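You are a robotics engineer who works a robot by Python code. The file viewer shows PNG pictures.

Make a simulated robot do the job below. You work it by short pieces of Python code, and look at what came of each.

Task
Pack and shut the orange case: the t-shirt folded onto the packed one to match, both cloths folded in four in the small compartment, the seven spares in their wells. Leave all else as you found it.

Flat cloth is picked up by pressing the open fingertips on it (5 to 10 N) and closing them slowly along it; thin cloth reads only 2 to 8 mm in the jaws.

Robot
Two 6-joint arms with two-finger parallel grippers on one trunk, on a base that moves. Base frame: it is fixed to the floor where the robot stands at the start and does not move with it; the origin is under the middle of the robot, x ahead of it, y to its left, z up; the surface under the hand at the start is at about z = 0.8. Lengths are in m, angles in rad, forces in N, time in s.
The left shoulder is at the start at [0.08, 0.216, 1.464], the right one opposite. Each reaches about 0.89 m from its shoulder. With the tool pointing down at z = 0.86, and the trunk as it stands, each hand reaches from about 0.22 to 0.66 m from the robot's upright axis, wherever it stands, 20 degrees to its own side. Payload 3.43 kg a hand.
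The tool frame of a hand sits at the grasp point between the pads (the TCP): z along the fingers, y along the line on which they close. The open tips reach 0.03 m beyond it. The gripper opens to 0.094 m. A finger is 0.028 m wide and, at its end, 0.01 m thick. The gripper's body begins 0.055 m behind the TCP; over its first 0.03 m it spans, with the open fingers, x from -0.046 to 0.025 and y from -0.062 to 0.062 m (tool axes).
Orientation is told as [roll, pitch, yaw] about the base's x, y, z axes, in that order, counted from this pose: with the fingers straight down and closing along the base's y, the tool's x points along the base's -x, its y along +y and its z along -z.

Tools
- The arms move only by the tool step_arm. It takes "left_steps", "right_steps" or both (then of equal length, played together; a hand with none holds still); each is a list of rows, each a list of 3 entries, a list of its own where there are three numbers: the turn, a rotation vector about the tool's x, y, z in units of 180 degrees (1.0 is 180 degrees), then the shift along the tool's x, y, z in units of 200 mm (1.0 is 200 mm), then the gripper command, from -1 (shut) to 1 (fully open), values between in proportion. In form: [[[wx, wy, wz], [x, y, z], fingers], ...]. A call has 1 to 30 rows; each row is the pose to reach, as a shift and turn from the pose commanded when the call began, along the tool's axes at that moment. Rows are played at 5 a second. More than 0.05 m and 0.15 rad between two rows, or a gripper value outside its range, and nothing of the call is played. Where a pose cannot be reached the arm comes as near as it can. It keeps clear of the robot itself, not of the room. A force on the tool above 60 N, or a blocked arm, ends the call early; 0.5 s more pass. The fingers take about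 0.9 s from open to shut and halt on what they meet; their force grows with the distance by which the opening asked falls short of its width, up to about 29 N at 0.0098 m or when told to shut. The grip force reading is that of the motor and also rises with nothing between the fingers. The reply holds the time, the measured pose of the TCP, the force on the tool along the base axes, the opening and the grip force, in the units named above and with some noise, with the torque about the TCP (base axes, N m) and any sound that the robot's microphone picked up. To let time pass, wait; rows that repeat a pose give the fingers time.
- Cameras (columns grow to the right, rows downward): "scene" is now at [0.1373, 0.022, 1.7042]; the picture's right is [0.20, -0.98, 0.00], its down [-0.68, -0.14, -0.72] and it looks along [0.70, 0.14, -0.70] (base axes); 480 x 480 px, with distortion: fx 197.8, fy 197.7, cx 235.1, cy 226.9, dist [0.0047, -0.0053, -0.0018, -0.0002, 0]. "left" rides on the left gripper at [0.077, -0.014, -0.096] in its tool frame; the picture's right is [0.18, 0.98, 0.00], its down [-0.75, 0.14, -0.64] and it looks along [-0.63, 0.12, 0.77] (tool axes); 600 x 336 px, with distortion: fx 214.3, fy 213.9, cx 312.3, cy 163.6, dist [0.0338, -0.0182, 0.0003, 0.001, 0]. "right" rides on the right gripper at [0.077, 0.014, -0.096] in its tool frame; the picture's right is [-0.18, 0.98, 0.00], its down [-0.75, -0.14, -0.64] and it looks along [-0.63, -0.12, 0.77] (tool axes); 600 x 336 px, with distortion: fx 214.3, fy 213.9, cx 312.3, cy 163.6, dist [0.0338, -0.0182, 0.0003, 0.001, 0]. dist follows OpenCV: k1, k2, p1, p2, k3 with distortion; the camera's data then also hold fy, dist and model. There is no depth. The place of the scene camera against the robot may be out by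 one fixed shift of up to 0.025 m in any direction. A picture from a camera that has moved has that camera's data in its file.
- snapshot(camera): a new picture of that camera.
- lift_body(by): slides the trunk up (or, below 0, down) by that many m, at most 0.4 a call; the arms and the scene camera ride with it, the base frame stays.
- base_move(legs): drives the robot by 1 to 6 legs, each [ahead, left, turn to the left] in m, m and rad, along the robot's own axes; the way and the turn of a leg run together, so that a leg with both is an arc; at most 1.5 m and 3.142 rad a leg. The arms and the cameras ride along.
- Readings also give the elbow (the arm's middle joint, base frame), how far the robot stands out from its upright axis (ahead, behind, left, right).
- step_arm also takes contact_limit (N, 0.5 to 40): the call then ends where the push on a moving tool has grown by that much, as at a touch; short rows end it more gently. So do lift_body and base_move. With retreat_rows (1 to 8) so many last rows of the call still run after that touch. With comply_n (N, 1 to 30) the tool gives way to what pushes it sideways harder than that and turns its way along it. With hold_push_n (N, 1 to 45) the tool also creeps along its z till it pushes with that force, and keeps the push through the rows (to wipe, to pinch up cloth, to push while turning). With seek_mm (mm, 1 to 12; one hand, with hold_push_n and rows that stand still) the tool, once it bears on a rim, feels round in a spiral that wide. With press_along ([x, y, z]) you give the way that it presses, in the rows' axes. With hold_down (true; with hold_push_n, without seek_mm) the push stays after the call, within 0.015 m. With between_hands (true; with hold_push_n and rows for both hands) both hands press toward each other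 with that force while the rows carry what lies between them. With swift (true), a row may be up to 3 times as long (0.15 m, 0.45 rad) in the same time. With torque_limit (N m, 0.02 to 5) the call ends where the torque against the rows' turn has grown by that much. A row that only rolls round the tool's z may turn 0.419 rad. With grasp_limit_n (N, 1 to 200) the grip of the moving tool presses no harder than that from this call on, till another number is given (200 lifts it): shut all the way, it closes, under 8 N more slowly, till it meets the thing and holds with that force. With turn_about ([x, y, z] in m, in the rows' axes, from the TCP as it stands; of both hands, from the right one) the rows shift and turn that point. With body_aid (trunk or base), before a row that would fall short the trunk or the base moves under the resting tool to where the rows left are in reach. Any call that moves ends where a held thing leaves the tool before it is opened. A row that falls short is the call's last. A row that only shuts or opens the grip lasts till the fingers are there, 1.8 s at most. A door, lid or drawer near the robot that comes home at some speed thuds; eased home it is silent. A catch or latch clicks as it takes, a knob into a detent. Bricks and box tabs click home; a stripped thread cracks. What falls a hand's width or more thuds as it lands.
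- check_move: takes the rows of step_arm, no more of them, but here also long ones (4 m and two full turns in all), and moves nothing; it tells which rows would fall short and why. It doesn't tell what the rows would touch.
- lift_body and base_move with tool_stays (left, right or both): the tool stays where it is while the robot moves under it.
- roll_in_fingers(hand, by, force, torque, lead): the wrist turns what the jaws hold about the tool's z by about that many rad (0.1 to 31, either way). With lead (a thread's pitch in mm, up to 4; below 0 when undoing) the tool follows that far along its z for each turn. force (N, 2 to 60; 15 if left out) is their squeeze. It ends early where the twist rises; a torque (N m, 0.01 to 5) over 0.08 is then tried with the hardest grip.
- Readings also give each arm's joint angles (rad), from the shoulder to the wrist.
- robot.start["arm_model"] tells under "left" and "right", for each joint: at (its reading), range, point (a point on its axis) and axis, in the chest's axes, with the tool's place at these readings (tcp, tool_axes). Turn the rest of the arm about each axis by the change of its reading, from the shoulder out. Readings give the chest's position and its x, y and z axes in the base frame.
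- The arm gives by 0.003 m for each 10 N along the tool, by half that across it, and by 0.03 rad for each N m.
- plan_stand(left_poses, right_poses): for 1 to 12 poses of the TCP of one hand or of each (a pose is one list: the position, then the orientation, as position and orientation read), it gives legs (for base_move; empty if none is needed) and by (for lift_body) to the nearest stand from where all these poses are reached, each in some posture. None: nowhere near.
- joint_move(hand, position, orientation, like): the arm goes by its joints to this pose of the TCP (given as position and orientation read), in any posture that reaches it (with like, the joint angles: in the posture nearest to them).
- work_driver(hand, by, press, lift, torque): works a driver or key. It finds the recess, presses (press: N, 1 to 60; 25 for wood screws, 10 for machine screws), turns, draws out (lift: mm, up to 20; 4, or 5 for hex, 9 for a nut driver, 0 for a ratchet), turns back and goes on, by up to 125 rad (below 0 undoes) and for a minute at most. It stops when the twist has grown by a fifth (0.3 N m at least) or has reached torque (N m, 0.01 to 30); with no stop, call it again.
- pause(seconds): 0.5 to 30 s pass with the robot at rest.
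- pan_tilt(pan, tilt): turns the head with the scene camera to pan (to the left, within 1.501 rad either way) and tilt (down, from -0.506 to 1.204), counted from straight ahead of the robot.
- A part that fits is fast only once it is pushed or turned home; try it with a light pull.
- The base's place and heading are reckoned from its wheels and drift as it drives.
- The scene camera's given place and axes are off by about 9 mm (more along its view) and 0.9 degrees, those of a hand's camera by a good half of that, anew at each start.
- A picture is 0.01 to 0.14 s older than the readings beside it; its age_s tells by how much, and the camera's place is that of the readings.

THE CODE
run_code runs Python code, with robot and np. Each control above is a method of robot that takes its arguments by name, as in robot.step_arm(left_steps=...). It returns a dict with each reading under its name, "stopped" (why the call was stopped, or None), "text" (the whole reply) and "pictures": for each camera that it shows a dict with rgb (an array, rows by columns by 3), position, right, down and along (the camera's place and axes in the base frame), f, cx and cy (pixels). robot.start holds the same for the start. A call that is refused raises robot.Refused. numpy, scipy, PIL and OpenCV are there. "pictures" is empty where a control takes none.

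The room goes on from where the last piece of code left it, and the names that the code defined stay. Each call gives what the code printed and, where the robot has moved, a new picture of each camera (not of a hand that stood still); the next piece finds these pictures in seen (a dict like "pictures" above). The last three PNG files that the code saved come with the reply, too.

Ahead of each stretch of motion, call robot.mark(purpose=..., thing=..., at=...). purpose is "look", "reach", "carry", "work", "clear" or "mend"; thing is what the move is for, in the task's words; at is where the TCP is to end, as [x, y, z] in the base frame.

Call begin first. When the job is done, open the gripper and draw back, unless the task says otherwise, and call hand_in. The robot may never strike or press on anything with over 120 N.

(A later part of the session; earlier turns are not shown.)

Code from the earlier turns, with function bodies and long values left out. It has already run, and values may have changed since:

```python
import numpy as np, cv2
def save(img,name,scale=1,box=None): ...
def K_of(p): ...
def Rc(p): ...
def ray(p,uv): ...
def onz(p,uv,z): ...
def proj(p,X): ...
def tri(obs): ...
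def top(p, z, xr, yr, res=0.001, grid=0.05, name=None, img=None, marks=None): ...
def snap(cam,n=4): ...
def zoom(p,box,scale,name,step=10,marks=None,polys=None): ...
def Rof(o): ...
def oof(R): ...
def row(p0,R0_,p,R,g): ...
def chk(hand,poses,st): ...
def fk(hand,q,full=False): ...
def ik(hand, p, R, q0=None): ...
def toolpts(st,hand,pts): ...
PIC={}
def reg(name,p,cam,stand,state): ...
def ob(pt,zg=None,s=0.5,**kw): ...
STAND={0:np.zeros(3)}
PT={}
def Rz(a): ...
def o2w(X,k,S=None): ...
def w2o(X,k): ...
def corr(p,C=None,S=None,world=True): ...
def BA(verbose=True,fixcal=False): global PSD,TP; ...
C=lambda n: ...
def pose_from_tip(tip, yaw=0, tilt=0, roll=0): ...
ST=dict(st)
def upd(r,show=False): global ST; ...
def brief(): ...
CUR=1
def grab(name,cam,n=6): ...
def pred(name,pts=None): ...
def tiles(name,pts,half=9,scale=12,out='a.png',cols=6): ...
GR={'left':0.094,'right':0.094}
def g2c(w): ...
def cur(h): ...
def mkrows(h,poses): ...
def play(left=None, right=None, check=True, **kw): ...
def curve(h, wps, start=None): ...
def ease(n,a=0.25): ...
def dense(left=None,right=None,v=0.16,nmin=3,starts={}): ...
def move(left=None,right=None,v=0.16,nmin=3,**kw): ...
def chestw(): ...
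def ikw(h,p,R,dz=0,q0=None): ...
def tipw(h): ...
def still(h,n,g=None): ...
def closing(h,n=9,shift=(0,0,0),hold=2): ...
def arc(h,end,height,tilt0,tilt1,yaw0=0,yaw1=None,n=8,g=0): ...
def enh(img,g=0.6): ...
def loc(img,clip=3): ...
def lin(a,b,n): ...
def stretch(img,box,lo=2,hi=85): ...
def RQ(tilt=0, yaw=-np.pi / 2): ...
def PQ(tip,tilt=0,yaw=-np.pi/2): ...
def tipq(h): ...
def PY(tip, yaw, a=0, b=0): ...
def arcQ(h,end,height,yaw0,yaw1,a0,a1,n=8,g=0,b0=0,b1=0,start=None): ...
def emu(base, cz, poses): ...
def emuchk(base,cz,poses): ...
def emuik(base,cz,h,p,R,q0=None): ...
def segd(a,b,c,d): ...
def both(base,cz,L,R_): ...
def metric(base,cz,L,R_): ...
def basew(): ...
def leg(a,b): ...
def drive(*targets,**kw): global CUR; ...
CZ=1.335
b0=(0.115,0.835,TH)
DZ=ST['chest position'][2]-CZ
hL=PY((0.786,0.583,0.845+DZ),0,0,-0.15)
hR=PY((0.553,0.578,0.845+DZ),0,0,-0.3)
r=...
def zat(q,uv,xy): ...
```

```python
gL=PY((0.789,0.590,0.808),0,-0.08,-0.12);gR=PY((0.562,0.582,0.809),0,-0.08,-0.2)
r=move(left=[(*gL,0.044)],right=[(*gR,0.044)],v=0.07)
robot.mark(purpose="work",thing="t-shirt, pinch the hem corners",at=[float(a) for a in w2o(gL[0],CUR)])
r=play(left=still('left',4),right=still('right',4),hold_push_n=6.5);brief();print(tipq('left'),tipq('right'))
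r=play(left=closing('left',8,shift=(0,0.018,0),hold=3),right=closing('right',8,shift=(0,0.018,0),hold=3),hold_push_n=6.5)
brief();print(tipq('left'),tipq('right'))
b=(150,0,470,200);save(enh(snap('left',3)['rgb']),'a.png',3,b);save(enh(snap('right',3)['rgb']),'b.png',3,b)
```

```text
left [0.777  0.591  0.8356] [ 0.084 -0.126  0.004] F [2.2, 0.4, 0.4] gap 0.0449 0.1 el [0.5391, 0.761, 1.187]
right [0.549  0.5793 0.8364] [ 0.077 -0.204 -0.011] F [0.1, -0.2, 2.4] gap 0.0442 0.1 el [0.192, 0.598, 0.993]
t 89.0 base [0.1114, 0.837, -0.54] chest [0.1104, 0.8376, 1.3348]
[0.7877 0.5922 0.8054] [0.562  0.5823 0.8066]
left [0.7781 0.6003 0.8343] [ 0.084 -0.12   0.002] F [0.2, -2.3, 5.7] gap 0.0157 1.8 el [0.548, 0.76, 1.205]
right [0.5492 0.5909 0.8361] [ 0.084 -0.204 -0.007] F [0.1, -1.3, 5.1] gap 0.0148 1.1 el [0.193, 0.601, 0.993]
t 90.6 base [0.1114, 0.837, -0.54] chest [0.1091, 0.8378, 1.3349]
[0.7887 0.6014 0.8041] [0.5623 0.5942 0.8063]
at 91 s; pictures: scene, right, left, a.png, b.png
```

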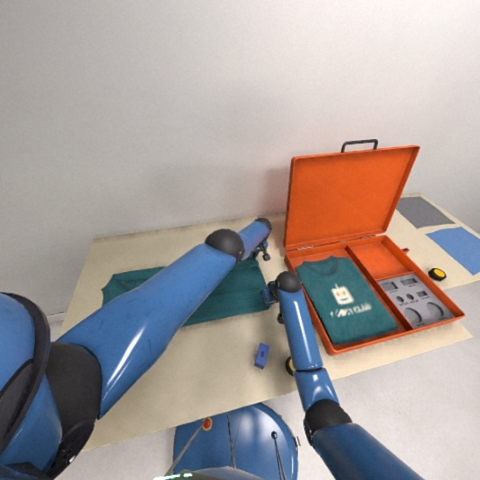

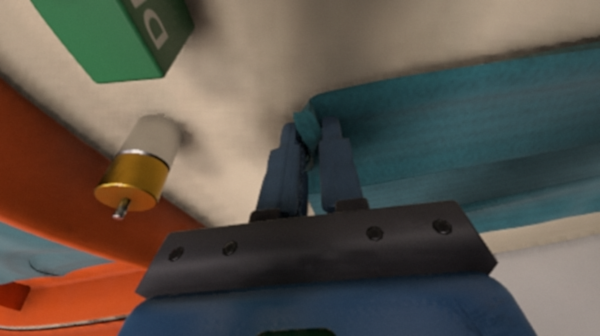

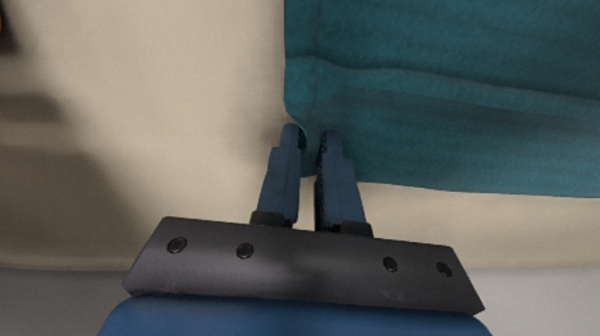

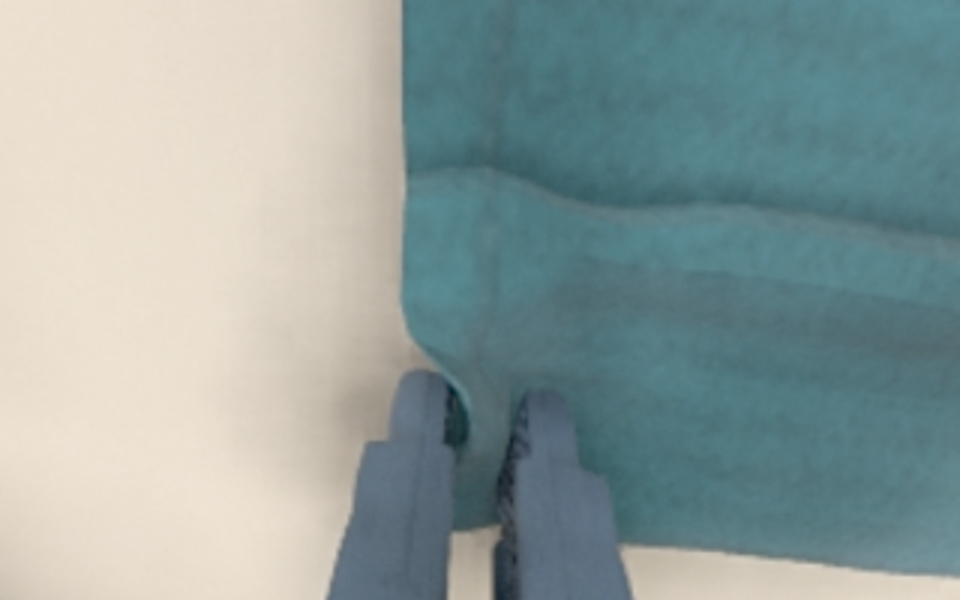

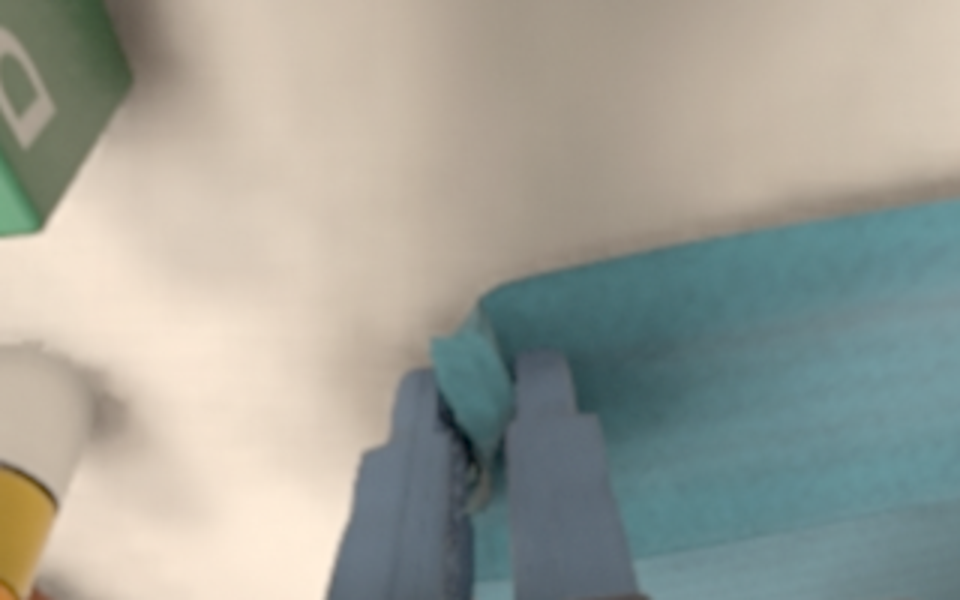

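```python
print(r['text'])
```

```text
clock: 90.6
left_position: [0.7781, 0.6003, 0.8343]
left_orientation: [0.084, -0.12, 0.002]
left_ft_force: [0.2, -2.3, 5.7]
left_moment: [0.21, 0.17, -0.07]
left_finger_gap: 0.0157
left_gripper_force: 1.8
left_joint angles: [-0.169, 1.103, 0.0, 0.03, -0.159, -1.103, 0.785]
left_elbow: [0.548, 0.76, 1.205]
left hand out of reach, approached as far as the arm can: row 5 (row 5: joint 3 at its end (1 is at the shoulder); short by 0.001 m and 0.0 rad)
right_position: [0.5492, 0.5909, 0.8361]
right_orientation: [0.084, -0.204, -0.007]
right_ft_force: [0.1, -1.3, 5.1]
right_moment: [0.23, -0.04, -0.03]
right_finger_gap: 0.0148
right_gripper_force: 1.1
right_joint angles: [-0.454, 0.25, 0.0, 1.573, 0.099, -1.625, -0.072]
right_elbow: [0.193, 0.601, 0.993]
left joints allow a turn about the tool's z of: [3.665, -2.094]
right joints allow a turn about the tool's z of: [2.967, -2.793]
trunk travel left (down, up): [-0.667, 0.173]
robot x, y, heading: [0.1114, 0.837, -0.54]
stands out: [0.74, 0.38, 0.38, 0.35]
chest position: [0.1091, 0.8378, 1.3349]
chest axes: [[0.8578, -0.514, 0.0009], [0.514, 0.8578, 0.0003], [-0.0009, 0.0002, 1.0]]
head pan, tilt: [0.351, 0.799]
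at 91 s; pictures: none, as the robot has not moved
```

```python
tl=tipq('left');GR['left']=GR['right']=0.015
L_=[(*PY(tl+np.array([0,0.007,0.001])*min(1,(i+1)/3),0,-0.08,-0.12-0.1*min(1,(i+1)/2)),max(0,0.015-0.005*(i+1))) for i in range(7)]
r=play(left=L_,right=closing('right',3,shift=(0,0.005,0),hold=4),hold_push_n=6.5)
brief();print(tipq('left'),tipq('right'),[l for l in r['text'].split('\n') if 'reach' in l])
b=(150,0,470,200);save(enh(snap('left',3)['rgb']),'a.png',3,b);save(enh(snap('right',3)['rgb']),'b.png',3,b)
```

```text
NOT PLAYED: left hand would fall short: row 1, 2, 3, 4, 5, 6, 7 (row 1: joint 3 at its end (1 is at the shoulder); short by 0.004 m and 0.052 rad; another posture of the arm reaches the last pose; with body_aid the robot looks for a place from which the rows are in reach)
left [0.7781 0.6003 0.8343] [ 0.084 -0.12   0.002] F [0.2, -2.3, 5.7] gap 0.0157 1.8 el [0.548, 0.76, 1.205]
right [0.5492 0.5909 0.8361] [ 0.084 -0.204 -0.007] F [0.1, -1.3, 5.1] gap 0.0148 1.1 el [0.193, 0.601, 0.993]
t 90.6 base [0.1114, 0.837, -0.54] chest [0.1091, 0.8378, 1.3349]
Traceback (most recent call last):
  File "code58", line 5, in <module>
    brief();print(tipq('left'),tipq('right'),[l for l in r['text'].split('\n') if 'reach' in l])
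                                                         ~^^^^^^^^
TypeError: 'NoneType' object is not subscriptable
at 91 s; pictures: scene
```

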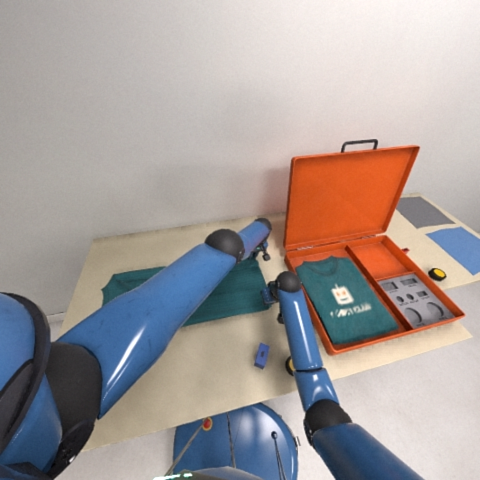

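```python
r=play(left=closing('left',3,hold=2),right=closing('right',3,shift=(0,0.005,0),hold=2),check=False)
brief();print(tipq('left'),tipq('right'),[l for l in r['text'].split('\n') if 'reach' in l])
b=(150,0,470,200);save(enh(snap('left',3)['rgb']),'a.png',3,b);save(enh(snap('right',3)['rgb']),'b.png',3,b)
p,R=cur('left')
for dp in [(0,0,0.005),(0,0,0.02),(0,0.01,0.02),(-0.01,0.01,0.01),(0,0.02,0.04)]:
    print(dp,robot.check_move(left_steps=mkrows('left',[(p+dp,R,0)]))['text'][:160])
```

```text
left [0.7785 0.6012 0.8347] [ 0.085 -0.122  0.002] F [-0.5, 0.6, 6.3] gap 0.0069 5.1 el [0.548, 0.76, 1.206]
right [0.5491 0.5952 0.8363] [ 0.084 -0.208 -0.007] F [0.9, -2.0, 6.1] gap 0.0074 5.3 el [0.192, 0.602, 0.993]
t 91.7 base [0.1114, 0.837, -0.54] chest [0.109, 0.8381, 1.3348]
[0.7892 0.6024 0.8045] [0.5623 0.5985 0.8066] []
(0, 0, 0.005) left hand would fall short: row 1 (row 1: joint 3 at its end (1 is at the shoulder); short by 0.006 m and 0.0 rad; another posture of the arm reaches the last p
(0, 0, 0.02) left hand would fall short: row 1 (row 1: joint 3 at its end (1 is at the shoulder); short by 0.021 m and 0.0 rad; another posture of the arm reaches the last p
(0, 0.01, 0.02) left hand would fall short: row 1 (row 1: joint 3 at its end (1 is at the shoulder); short by 0.023 m and 0.0 rad; another posture of the arm reaches the last p
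(-0.01, 0.01, 0.01) left hand would fall short: row 1 (row 1: joint 3 at its end (1 is at the shoulder); short by 0.019 m and 0.0 rad; another posture of the arm reaches the last p
(0, 0.02, 0.04) left hand would fall short: row 1 (row 1: joint 3 at its end (1 is at the shoulder); short by 0.046 m and 0.0 rad; another posture of the arm reaches the last p
at 92 s; pictures: scene, right, left, a.png, b.png
```

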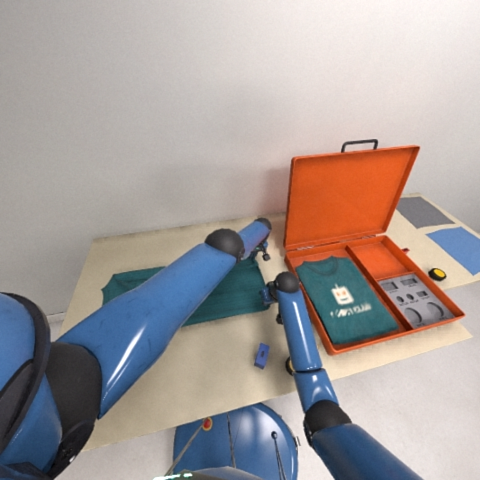

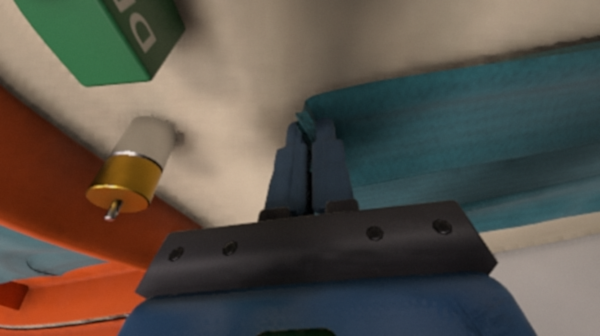

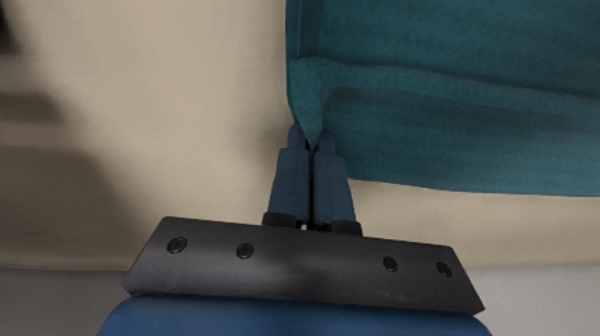

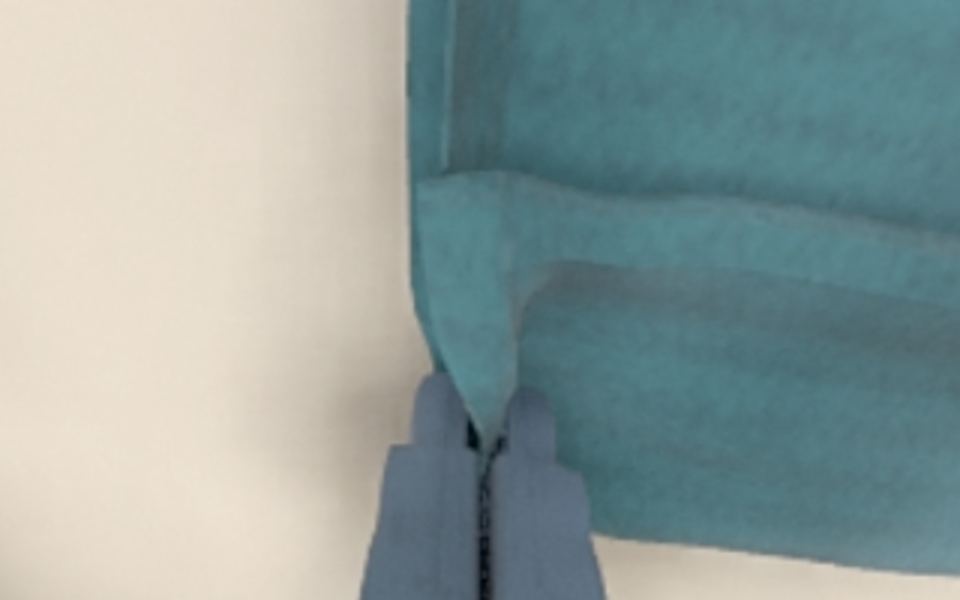

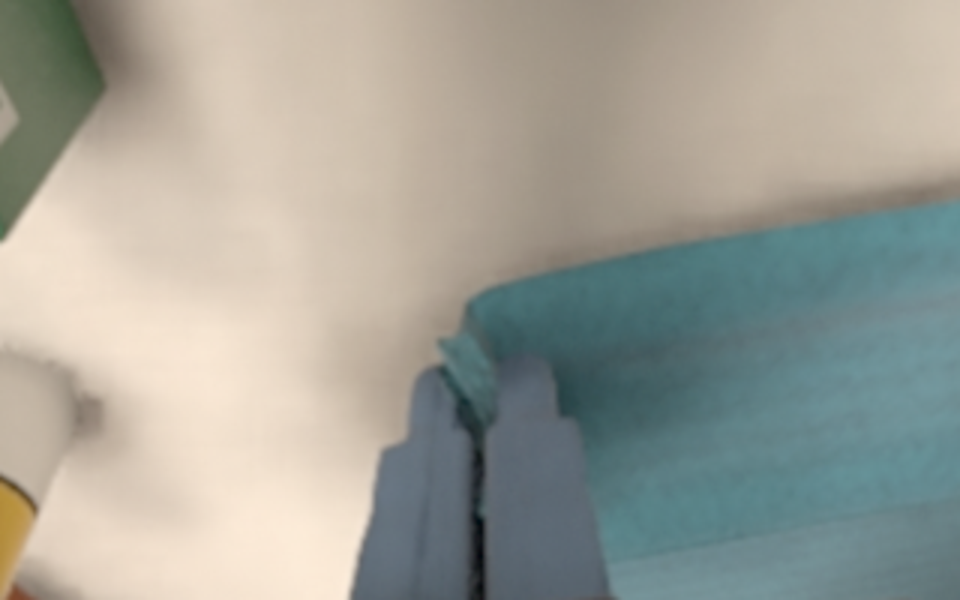

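```python
robot.mark(purpose="work",thing="t-shirt, lift the hem for the cross fold",at=[0.78,0.62,0.88])
r=upd(robot.lift_body(by=0.025));brief()
tgt=PY((0.789,0.614,0.845),0,-0.06,-0.22)
c,Rb=chestw();q0=list(ST['left_joint angles']);q0[3]=0.7;q0[1]=0.8
q,e=ik('left',Rb.T@(tgt[0]-c),Rb.T@tgt[1],q0);print(q,e)
qa=np.array(ST['left_joint angles'])
for s in np.linspace(0,1,6): print(c+Rb@fk('left',qa+(q-qa)*s)[0])
def jmove(h,p,R,like):
    return upd(robot.joint_move(hand=h,position=[float(a) for a in w2o(p,CUR)],orientation=[float(a) for a in oof(Rz(-STAND[CUR][2])@R)],like=[float(a) for a in like]))
r=jmove('left',*tgt,q);brief();print(ST['left_joint angles'],tipq('left'),tipq('right'))
```

```text
left [0.7781 0.6015 0.856 ] [ 0.087 -0.119  0.   ] F [1.1, 0.2, -0.9] gap 0.0038 29.8 el [0.547, 0.761, 1.226]
right [0.5494 0.596  0.8582] [ 0.086 -0.202 -0.007] F [1.3, 0.3, 0.8] gap 0.0043 28.9 el [0.192, 0.602, 1.017]
t 93.1 base [0.1114, 0.837, -0.54] chest [0.1102, 0.8377, 1.3598]
[-0.1717  0.7119  0.      0.8637 -0.1906 -1.4502  0.7257] 9.986641700579877e-10
[0.7849 0.6001 0.8561]
[0.7907 0.5972 0.8558]
[0.7934 0.597  0.8576]
[0.7929 0.5995 0.8614]
[0.7892 0.6045 0.8671]
[0.7823 0.6122 0.8747]
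left [0.7752 0.6135 0.8739] [ 0.063 -0.222 -0.005] F [0.5, -0.8, -1.0] gap 0.0038 29.4 el [0.49, 0.809, 1.109]
right [0.5496 0.5959 0.8579] [ 0.086 -0.202 -0.007] F [1.8, 0.3, 0.9] gap 0.0043 29.2 el [0.192, 0.602, 1.018]
t 95.3 base [0.1114, 0.837, -0.54] chest [0.1105, 0.8375, 1.36]
[-0.173, 0.71, 0.0, 0.866, -0.194, -1.45, 0.726] [0.789  0.614  0.8442] [0.5626 0.5992 0.8281]
at 95 s; pictures: scene, right, left
```

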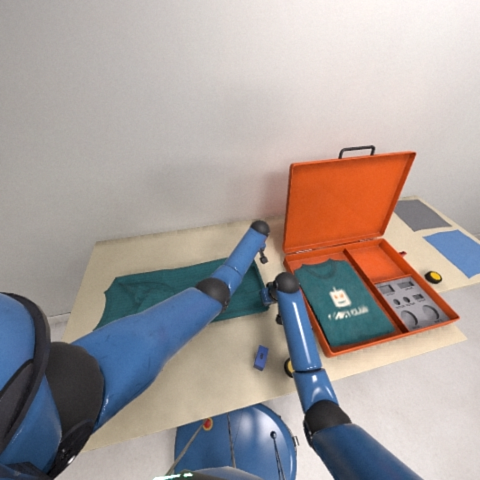

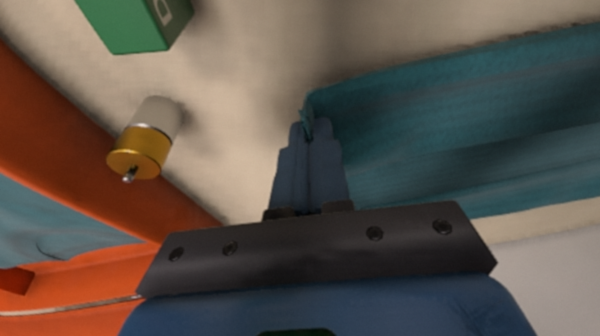

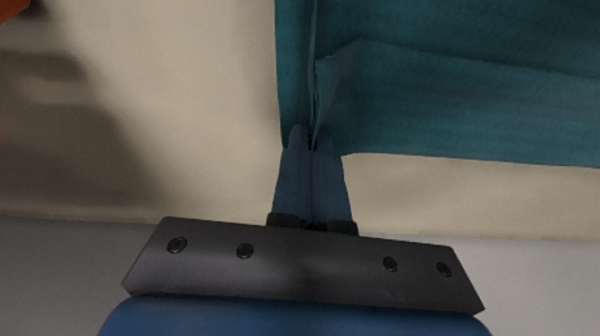

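```python
robot.mark(purpose="work",thing="t-shirt, fold the hem up to the collar",at=[0.775,1.19,0.85])
r=move(left=[(*PY((0.789,0.635,0.915),0,-0.03,-0.3),0),(*PY((0.789,0.676,0.988),0,0,-0.4),0)],right=[(*PY((0.562,0.628,0.915),0,-0.03,-0.42),0),(*PY((0.562,0.672,0.988),0,0,-0.62),0)],v=0.16)
brief()
if r and not r['stopped']:
    b=basew();print(b)
    r=drive((b[0],b[1]+0.435,b[2]));brief();print(tipq('left'),tipq('right'))
    grab('S19','scene',6)
    top(C('S19'),0.803,(0.2,1.15),(0.1,1.45),0.001,0.05,'c.png',img=enh(PIC['S19']['rgb']),marks=[PT[n] for n in PT if n[:2]!='sh'])
    tiles('S19',pred('S19',['tab fl','motL','motR','pk neck l','pk neck r','handle l','handle r','tab nr','bl fl','gr nl','bl nl','wheel1 top']))
```

```text
left [0.7698 0.678  1.0165] [ 0.    -0.398  0.01 ] F [0.9, 0.7, -0.5] gap 0.0038 29.0 el [0.461, 0.851, 1.066]
right [0.5369 0.6719 1.0134] [-0.002 -0.62   0.009] F [1.4, -1.9, 0.2] gap 0.0043 28.8 el [0.153, 0.626, 1.0059]
t 97.3 base [0.1114, 0.837, -0.54] chest [0.1106, 0.8374, 1.3599]
[ 0.1206  0.842  -0.5496]
base now [ 0.118   1.2811 -0.5496] stand 3
left [0.7644 1.1196 1.0162] [ 0.002 -0.396  0.014] F [1.0, 0.4, -0.7] gap 0.0038 28.6 el [0.455, 1.293, 1.066]
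right [0.5316 1.1123 1.0124] [ 0.    -0.62   0.012] F [1.1, -0.1, 1.8] gap 0.0042 29.1 el [0.148, 1.066, 1.006]
t 100.9 base [0.1045, 1.2761, -0.54] chest [0.1045, 1.2761, 1.3599]
[0.7881 1.1184 0.9881] [0.5612 1.1133 0.9876]
at 101 s; pictures: scene, right, left, c.png, t.png, a.png
```

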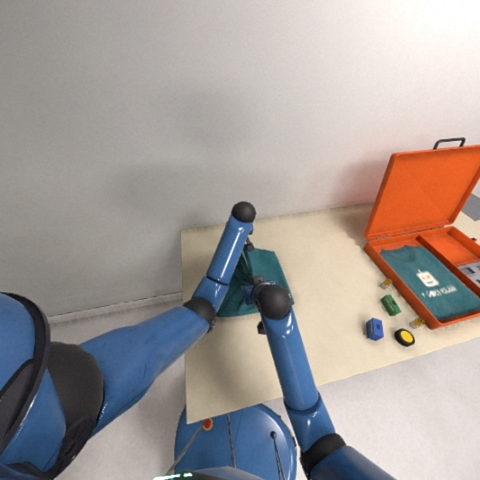

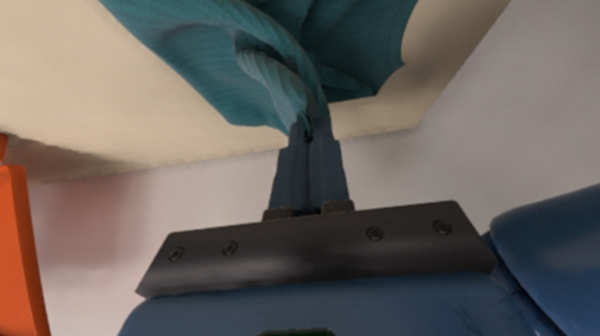

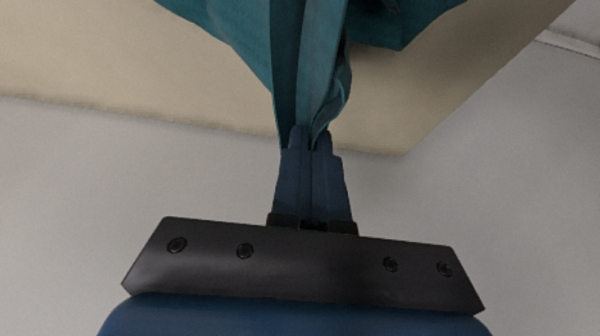

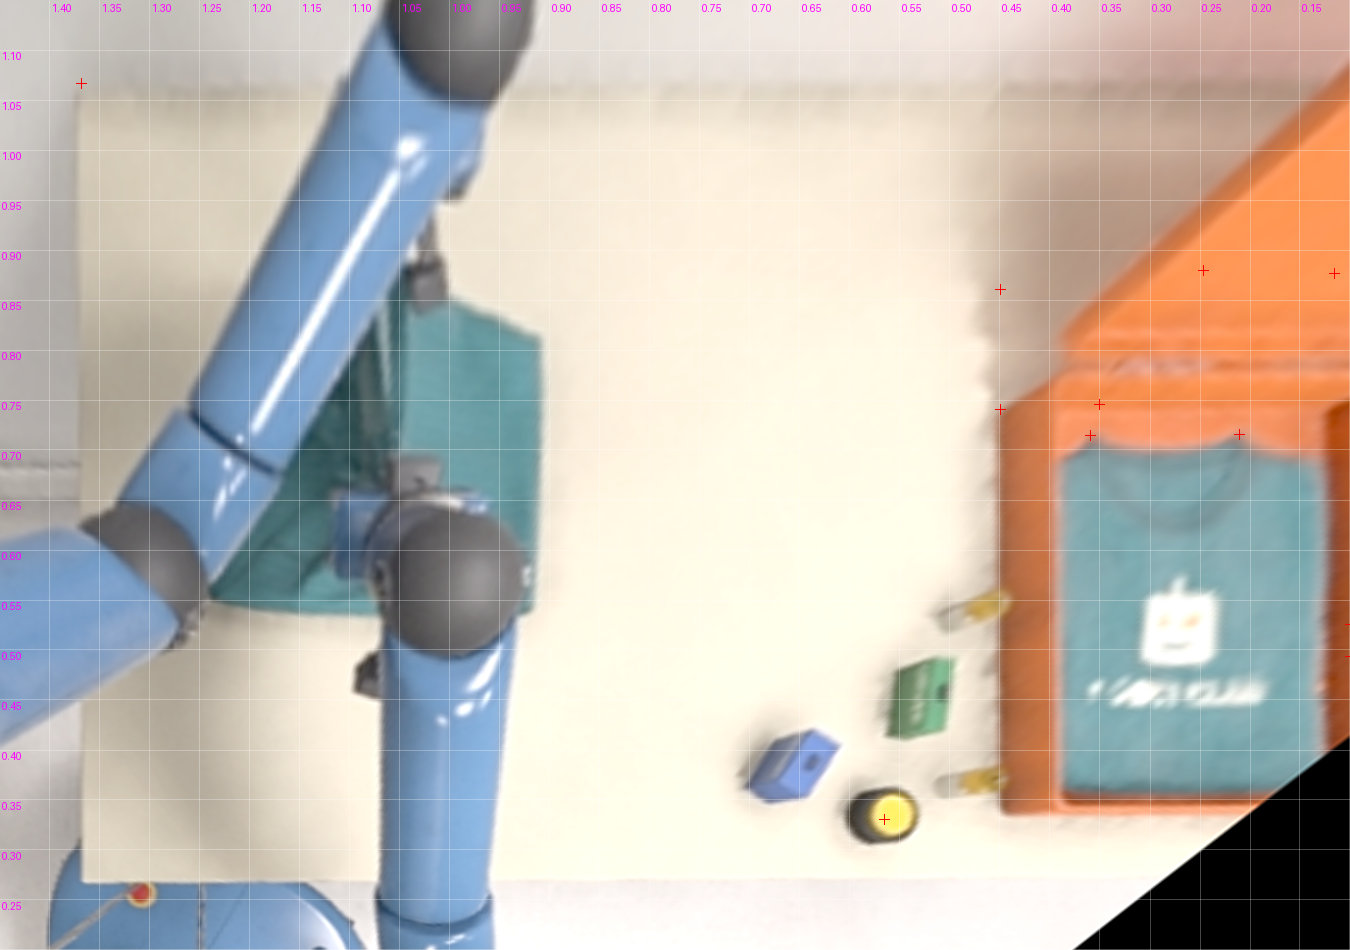

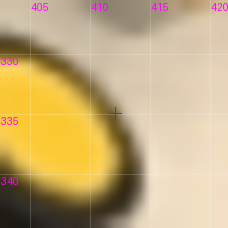

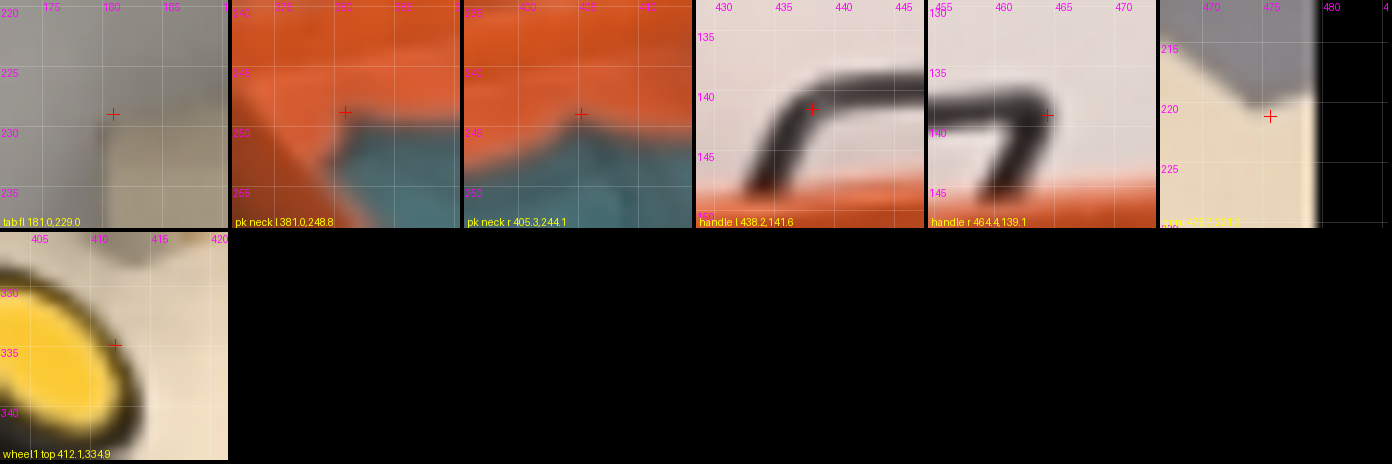

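```python
ob('tab fl',S19=(180.3,229.3),s=1.0);ob('pk neck l',S19=(381,248.8));ob('pk neck r',S19=(405,243.8));ob('handle l',S19=(437.3,141.2),s=0.8);ob('handle r',S19=(463.2,138.6),s=0.8);ob('gr nl',S19=(474.7,220.7));ob('wheel1 top',S19=(405.7,335.7),s=0.7)
BA(False);print(STAND,PT['wheel1 top'])
WL=[(*PY((0.789,1.165,0.915),0,0.08,-0.3),0),(*PY((0.789,1.196,0.826),0,0.22,-0.2),0)];WR=[(*PY((0.563,1.161,0.915),0,0.08,-0.55),0),(*PY((0.564,1.192,0.828),0,0.22,-0.48),0)]
print(both(basew(),ST['chest position'][2],WL[-1][:2],WR[-1][:2]))
r=move(left=WL,right=WR,v=0.13);brief()
grab('S20','scene',6);grab('L20','left',4);grab('R20','right',4)
top(C('S20'),0.81,(0.45,0.9),(0.8,1.35),0.0007,0.05,'c.png',img=enh(PIC['S20']['rgb']))
save(enh(PIC['L20']['rgb']),'a.png',2,(0,0,600,240));save(enh(PIC['R20']['rgb']),'b.png',2,(0,0,600,240))
```

```text
{0: array([0., 0., 0.]), 1: array([ 0.0034,  0.0008, -0.0016]), 2: array([ 0.0091,  0.0048, -0.0095]), 3: array([ 0.0166,  0.0071, -0.0146])} [0.3342 0.5762 0.8224]
eL 0.000 eR 0.000 sep 0.116 qL [ 0.17  0.34  1.41  0.12 -1.48  0.41] qR [-1.    0.18  1.57 -0.39 -1.4   0.39] elz 1.03 1.01
left [0.7675 1.2067 0.8552] [-0.227 -0.194  0.061] F [0.4, 0.2, 1.2] gap 0.0038 28.9 el [0.429, 1.366, 1.031]
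right [0.5341 1.1983 0.8547] [-0.243 -0.469  0.126] F [1.9, -1.2, 2.4] gap 0.0042 29.2 el [0.152, 1.096, 1.01]
t 103.2 base [0.1045, 1.2763, -0.54] chest [0.1042, 1.2779, 1.36]
at 103 s; pictures: scene, right, left, c.png, a.png, b.png
```

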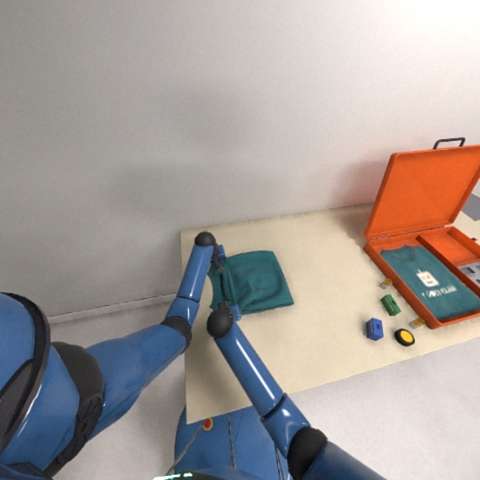

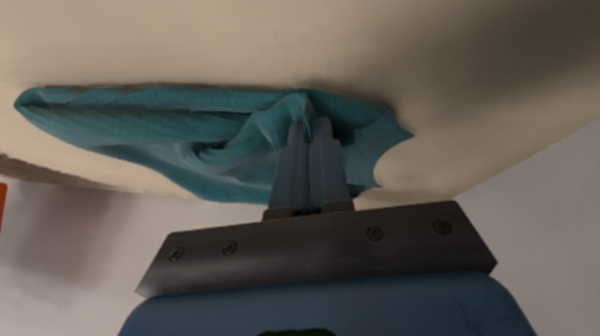

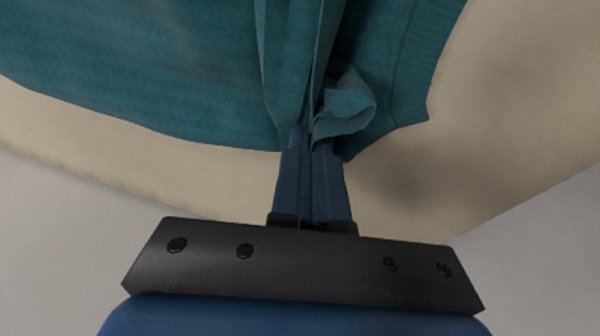

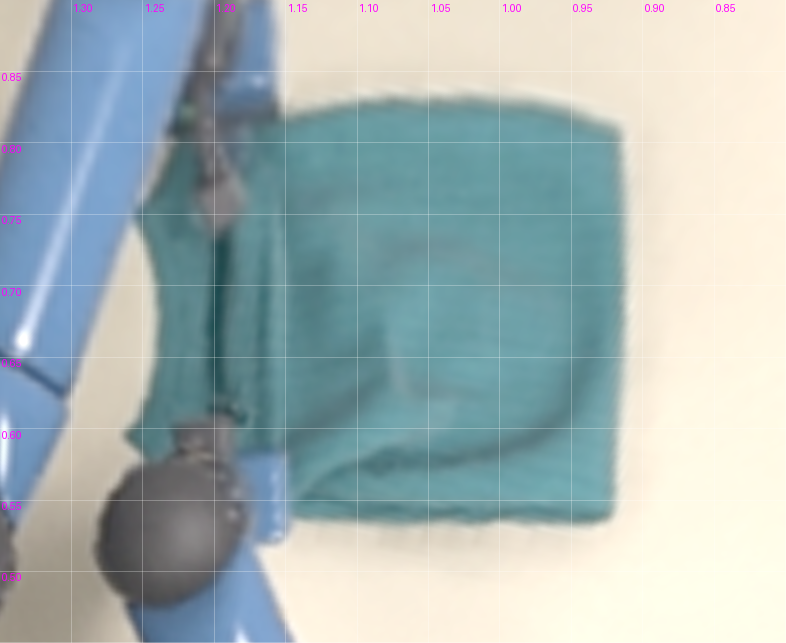

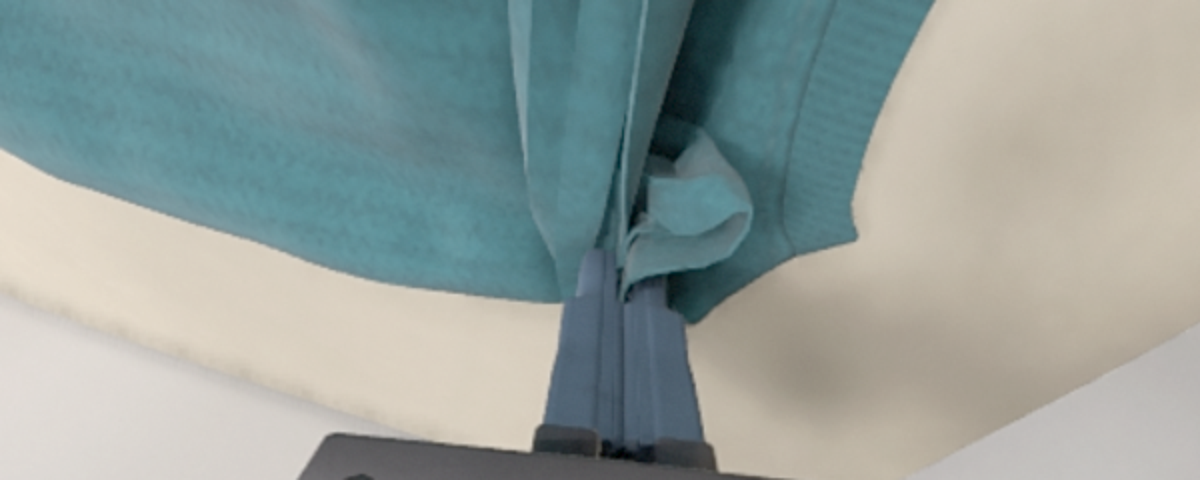

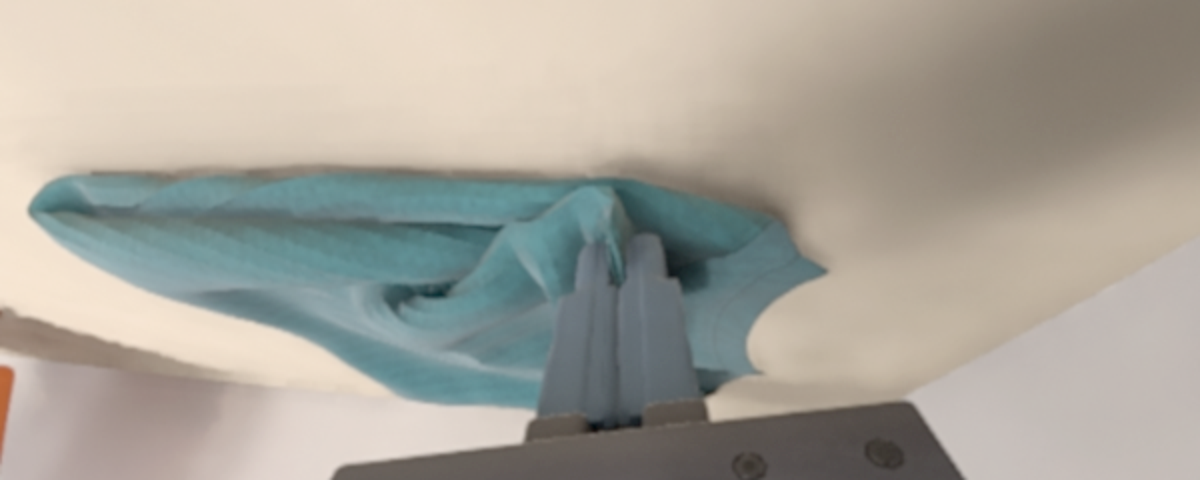

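```python
tl,tr=tipq('left'),tipq('right');print(tl,tr)
d={'left':[],'right':[]}
for h,t,b in(('left',tl,-0.2),('right',tr,-0.48)):
    t0=t+[0,0.003,-0.005]
    d[h]+=[(*PY(t0,0,0.22,b),0.0),(*PY(t0,0,0.2,b),0.02),(*PY(t0,0,0.16,b),0.02)]
    d[h]+=[(*PY(p,0,a,b),0.02) for p,a in zip(lin(t0,t0+[0,0.038,-0.002],4),(0.12,0.08,0.04,0.0))]
e=dense([(*PY((0.789,1.232,0.86),0,0,-0.2),0.035),(*PY((0.785,1.14,0.90),0,-0.04,-0.22),0.05)],[(*PY((0.563,1.228,0.86),0,0,-0.48),0.035),(*PY((0.566,1.145,0.90),0,-0.04,-0.35),0.05)],v=0.2,starts={h:d[h][-1] for h in d})
print(both(basew(),ST['chest position'][2],d['left'][-1][:2],d['right'][-1][:2]),'\n',both(basew(),ST['chest position'][2],e['left'][1][:2],e['right'][1][:2]))
for h in d:d[h]+=e[h]
print(min(metric(basew(),ST['chest position'][2],a[:2],b[:2])[1] for a,b in zip(d['left'],d['right'])))
robot.mark(purpose="clear",thing="t-shirt, hem",at=[float(a) for a in w2o(d['left'][-1][0],CUR)])
r=play(**d);brief()
```

```text
[0.789  1.1975 0.826 ] [0.5636 1.1933 0.8283]
eL 0.000 eR 0.000 sep 0.115 qL [ 0.15  0.35  1.39 -0.08 -1.56  0.39] qR [-0.99  0.17  1.58 -0.2  -1.31  0.44] elz 1.03 1.01 
 eL 0.000 eR 0.000 sep 0.113 qL [ 0.11  0.39  1.51 -0.1  -1.72  0.42] qR [-0.93  0.19  1.74 -0.15 -1.52  0.36] elz 1.04 1.01
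0.1123821948938264
NOT PLAYED: right hand would fall short: row 1 (row 1: the arm would meet the robot's body; short by 0.006 m and 0.0 rad; another posture of the arm reaches the last pose; with body_aid the robot looks for a place from which the rows are in reach)
left [0.7675 1.2067 0.8552] [-0.227 -0.194  0.061] F [0.4, 0.2, 1.2] gap 0.0038 28.9 el [0.429, 1.366, 1.031]
right [0.5341 1.1983 0.8547] [-0.243 -0.469  0.126] F [1.9, -1.2, 2.4] gap 0.0042 29.2 el [0.152, 1.096, 1.01]
t 103.2 base [0.1045, 1.2763, -0.54] chest [0.1042, 1.2779, 1.36]
at 103 s; pictures: scene
```

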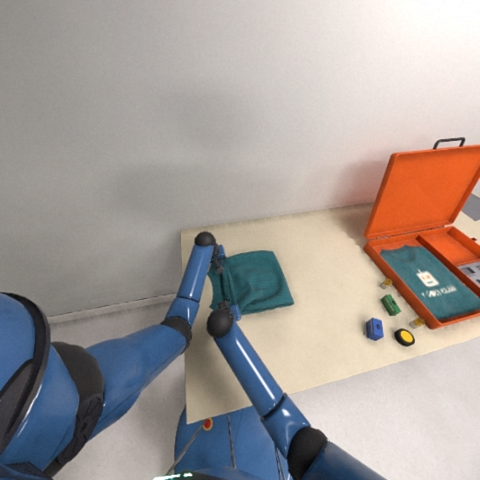

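```python
d={'left':[],'right':[]}
for h,t,b in(('left',tl,-0.2),('right',tr,-0.48)):
    t0=t+[0,0.002,-0.004]
    d[h]+=[(*PY(t0,0,0.18,b),0.01),(*PY(t0,0,0.15,b),0.02),(*PY(t0,0,0.12,b),0.02)]
    d[h]+=[(*PY(p,0,a,b),0.02) for p,a in zip(lin(t0,t0+[0,0.038,-0.002],4),(0.08,0.04,0.0,-0.04))]
e=dense([(*PY((0.789,1.228,0.86),0,-0.04,-0.2),0.035),(*PY((0.785,1.14,0.90),0,-0.04,-0.22),0.05)],[(*PY((0.563,1.224,0.86),0,-0.04,-0.48),0.035),(*PY((0.566,1.145,0.90),0,-0.04,-0.35),0.05)],v=0.2,starts={h:d[h][-1] for h in d})
for h in d:d[h]+=e[h]
r=play(**d);brief()
if r:
    b=basew()
    robot.mark(purpose="reach",thing="t-shirt, folded edge",at=[0.77,0.94,0.87])
    r=drive((b[0],b[1]-0.19,b[2]));brief();print(tipq('left'),tipq('right'))
    grab('S21','scene',6);grab('L21','left',4);grab('R21','right',4)
    top(C('S21'),0.803,(0.2,1.15),(0.1,1.45),0.001,0.05,'c.png',img=enh(PIC['S21']['rgb']),marks=[PT[n] for n in PT if n[:2]!='sh'])
    tiles('S21',pred('S21',['tab fl','motL','motR','pk neck l','pk neck r','handle l','handle r','tab nr','bl fl','gr nl','bl nl','wheel1 top']),out='a.png')
```

```text
left [0.7637 1.1404 0.9301] [ 0.04  -0.218  0.004] F [2.0, -0.2, -0.4] gap 0.0497 0.0 el [0.459, 1.305, 1.064]
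right [0.5411 1.1435 0.9289] [ 0.038 -0.351 -0.002] F [2.0, -1.1, 0.0] gap 0.0503 0.0 el [0.176, 1.075, 1.014]
t 106.8 base [0.1045, 1.2763, -0.54] chest [0.1044, 1.2782, 1.3599]
base now [ 0.1181  1.0957 -0.5506] stand 4
left [0.7664 0.9471 0.9293] [ 0.042 -0.218  0.003] F [-0.2, -0.2, 0.3] gap 0.0497 0.1 el [0.462, 1.114, 1.064]
right [0.5438 0.9504 0.9286] [ 0.04  -0.351 -0.002] F [1.2, -1.0, -0.6] gap 0.0503 0.1 el [0.1779, 0.883, 1.014]
t 108.9 base [0.1043, 1.0886, -0.536] chest [0.107, 1.0838, 1.3599]
[0.7847 0.9458 0.8995] [0.566  0.9522 0.9   ]
at 109 s; pictures: scene, right, left, c.png, t.png, a.png
```

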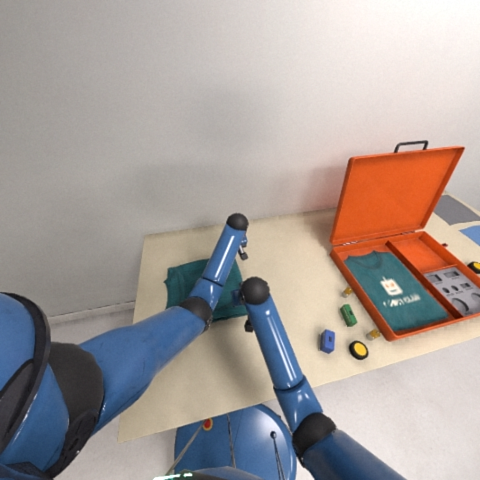

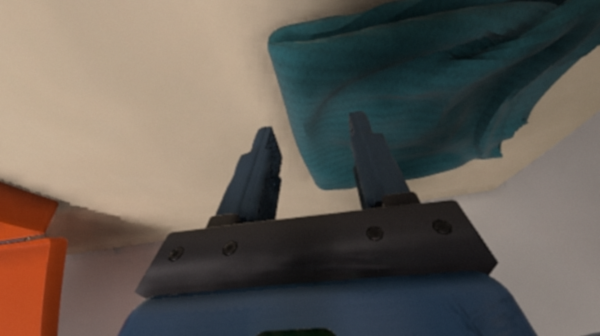

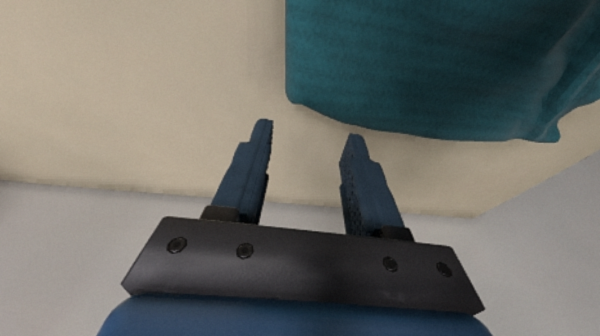

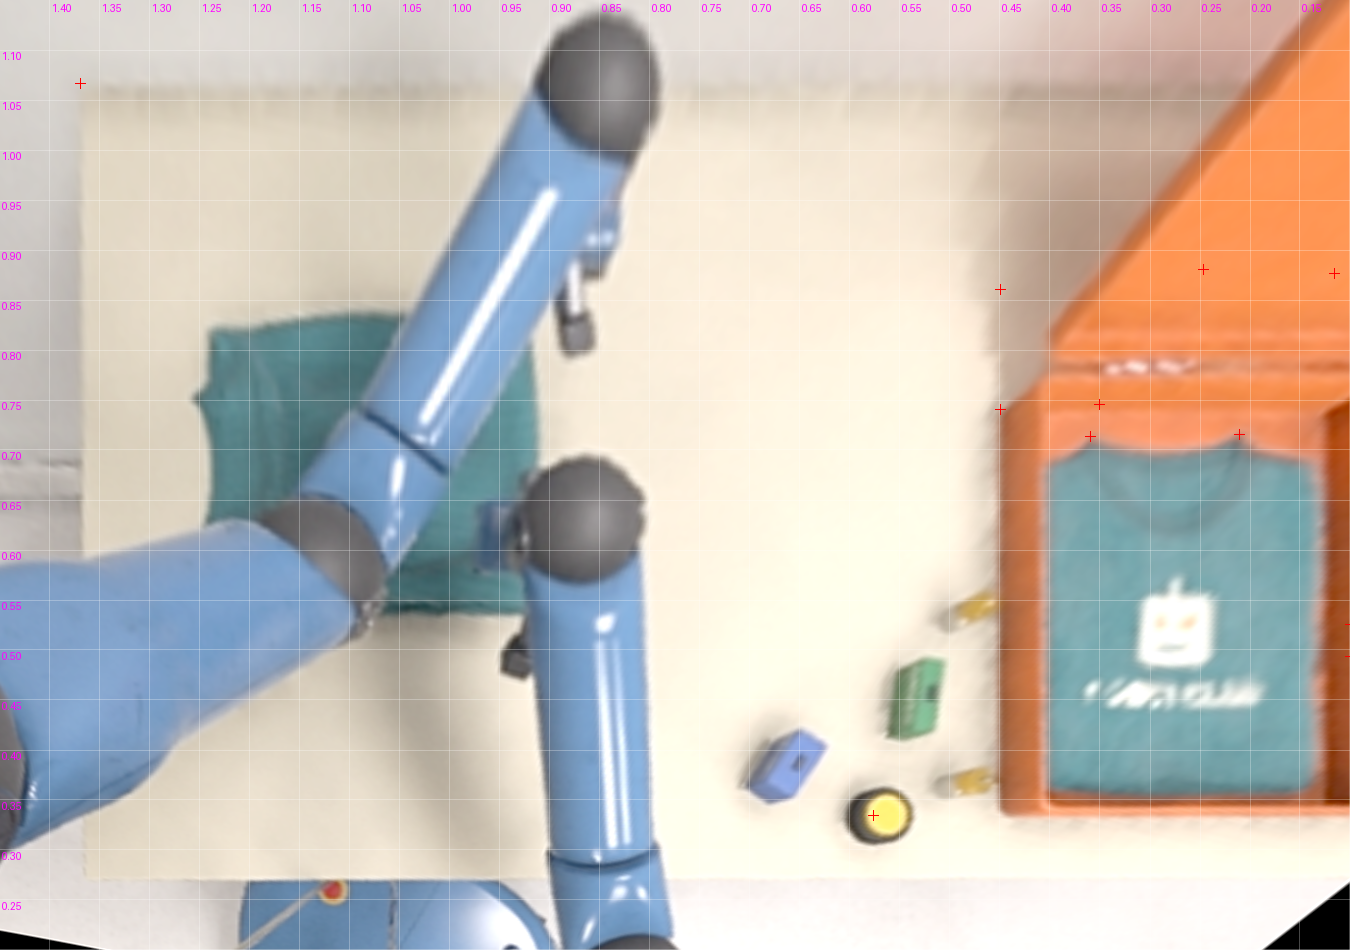

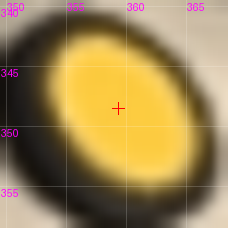

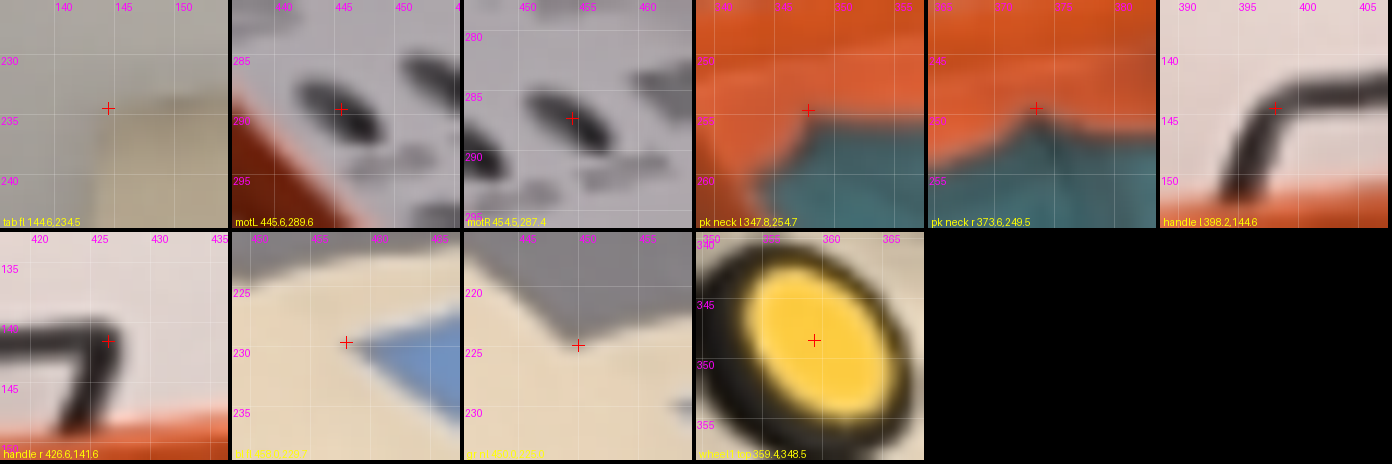

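```python
top(C('L21'),0.81,(0.72,0.9),(0.85,1.3),0.0005,0.02,'a.png',img=enh(PIC['L21']['rgb']))
top(C('R21'),0.81,(0.5,0.9),(0.85,1.3),0.0005,0.02,'b.png',img=enh(PIC['R21']['rgb']))
b=(250,0,600,200);zoom(stretch(PIC['R21']['rgb'],b),b,4,'c.png',step=0)
print(tri([(C('L21'),(290,100)),(C('R21'),(322,188))]))
```

```text
(array([0.8003, 0.933 , 0.8352]), [array([2.7, 0.9]), array([-1.4,  0. ])])
at 109 s; pictures: a.png, b.png, c.png
```

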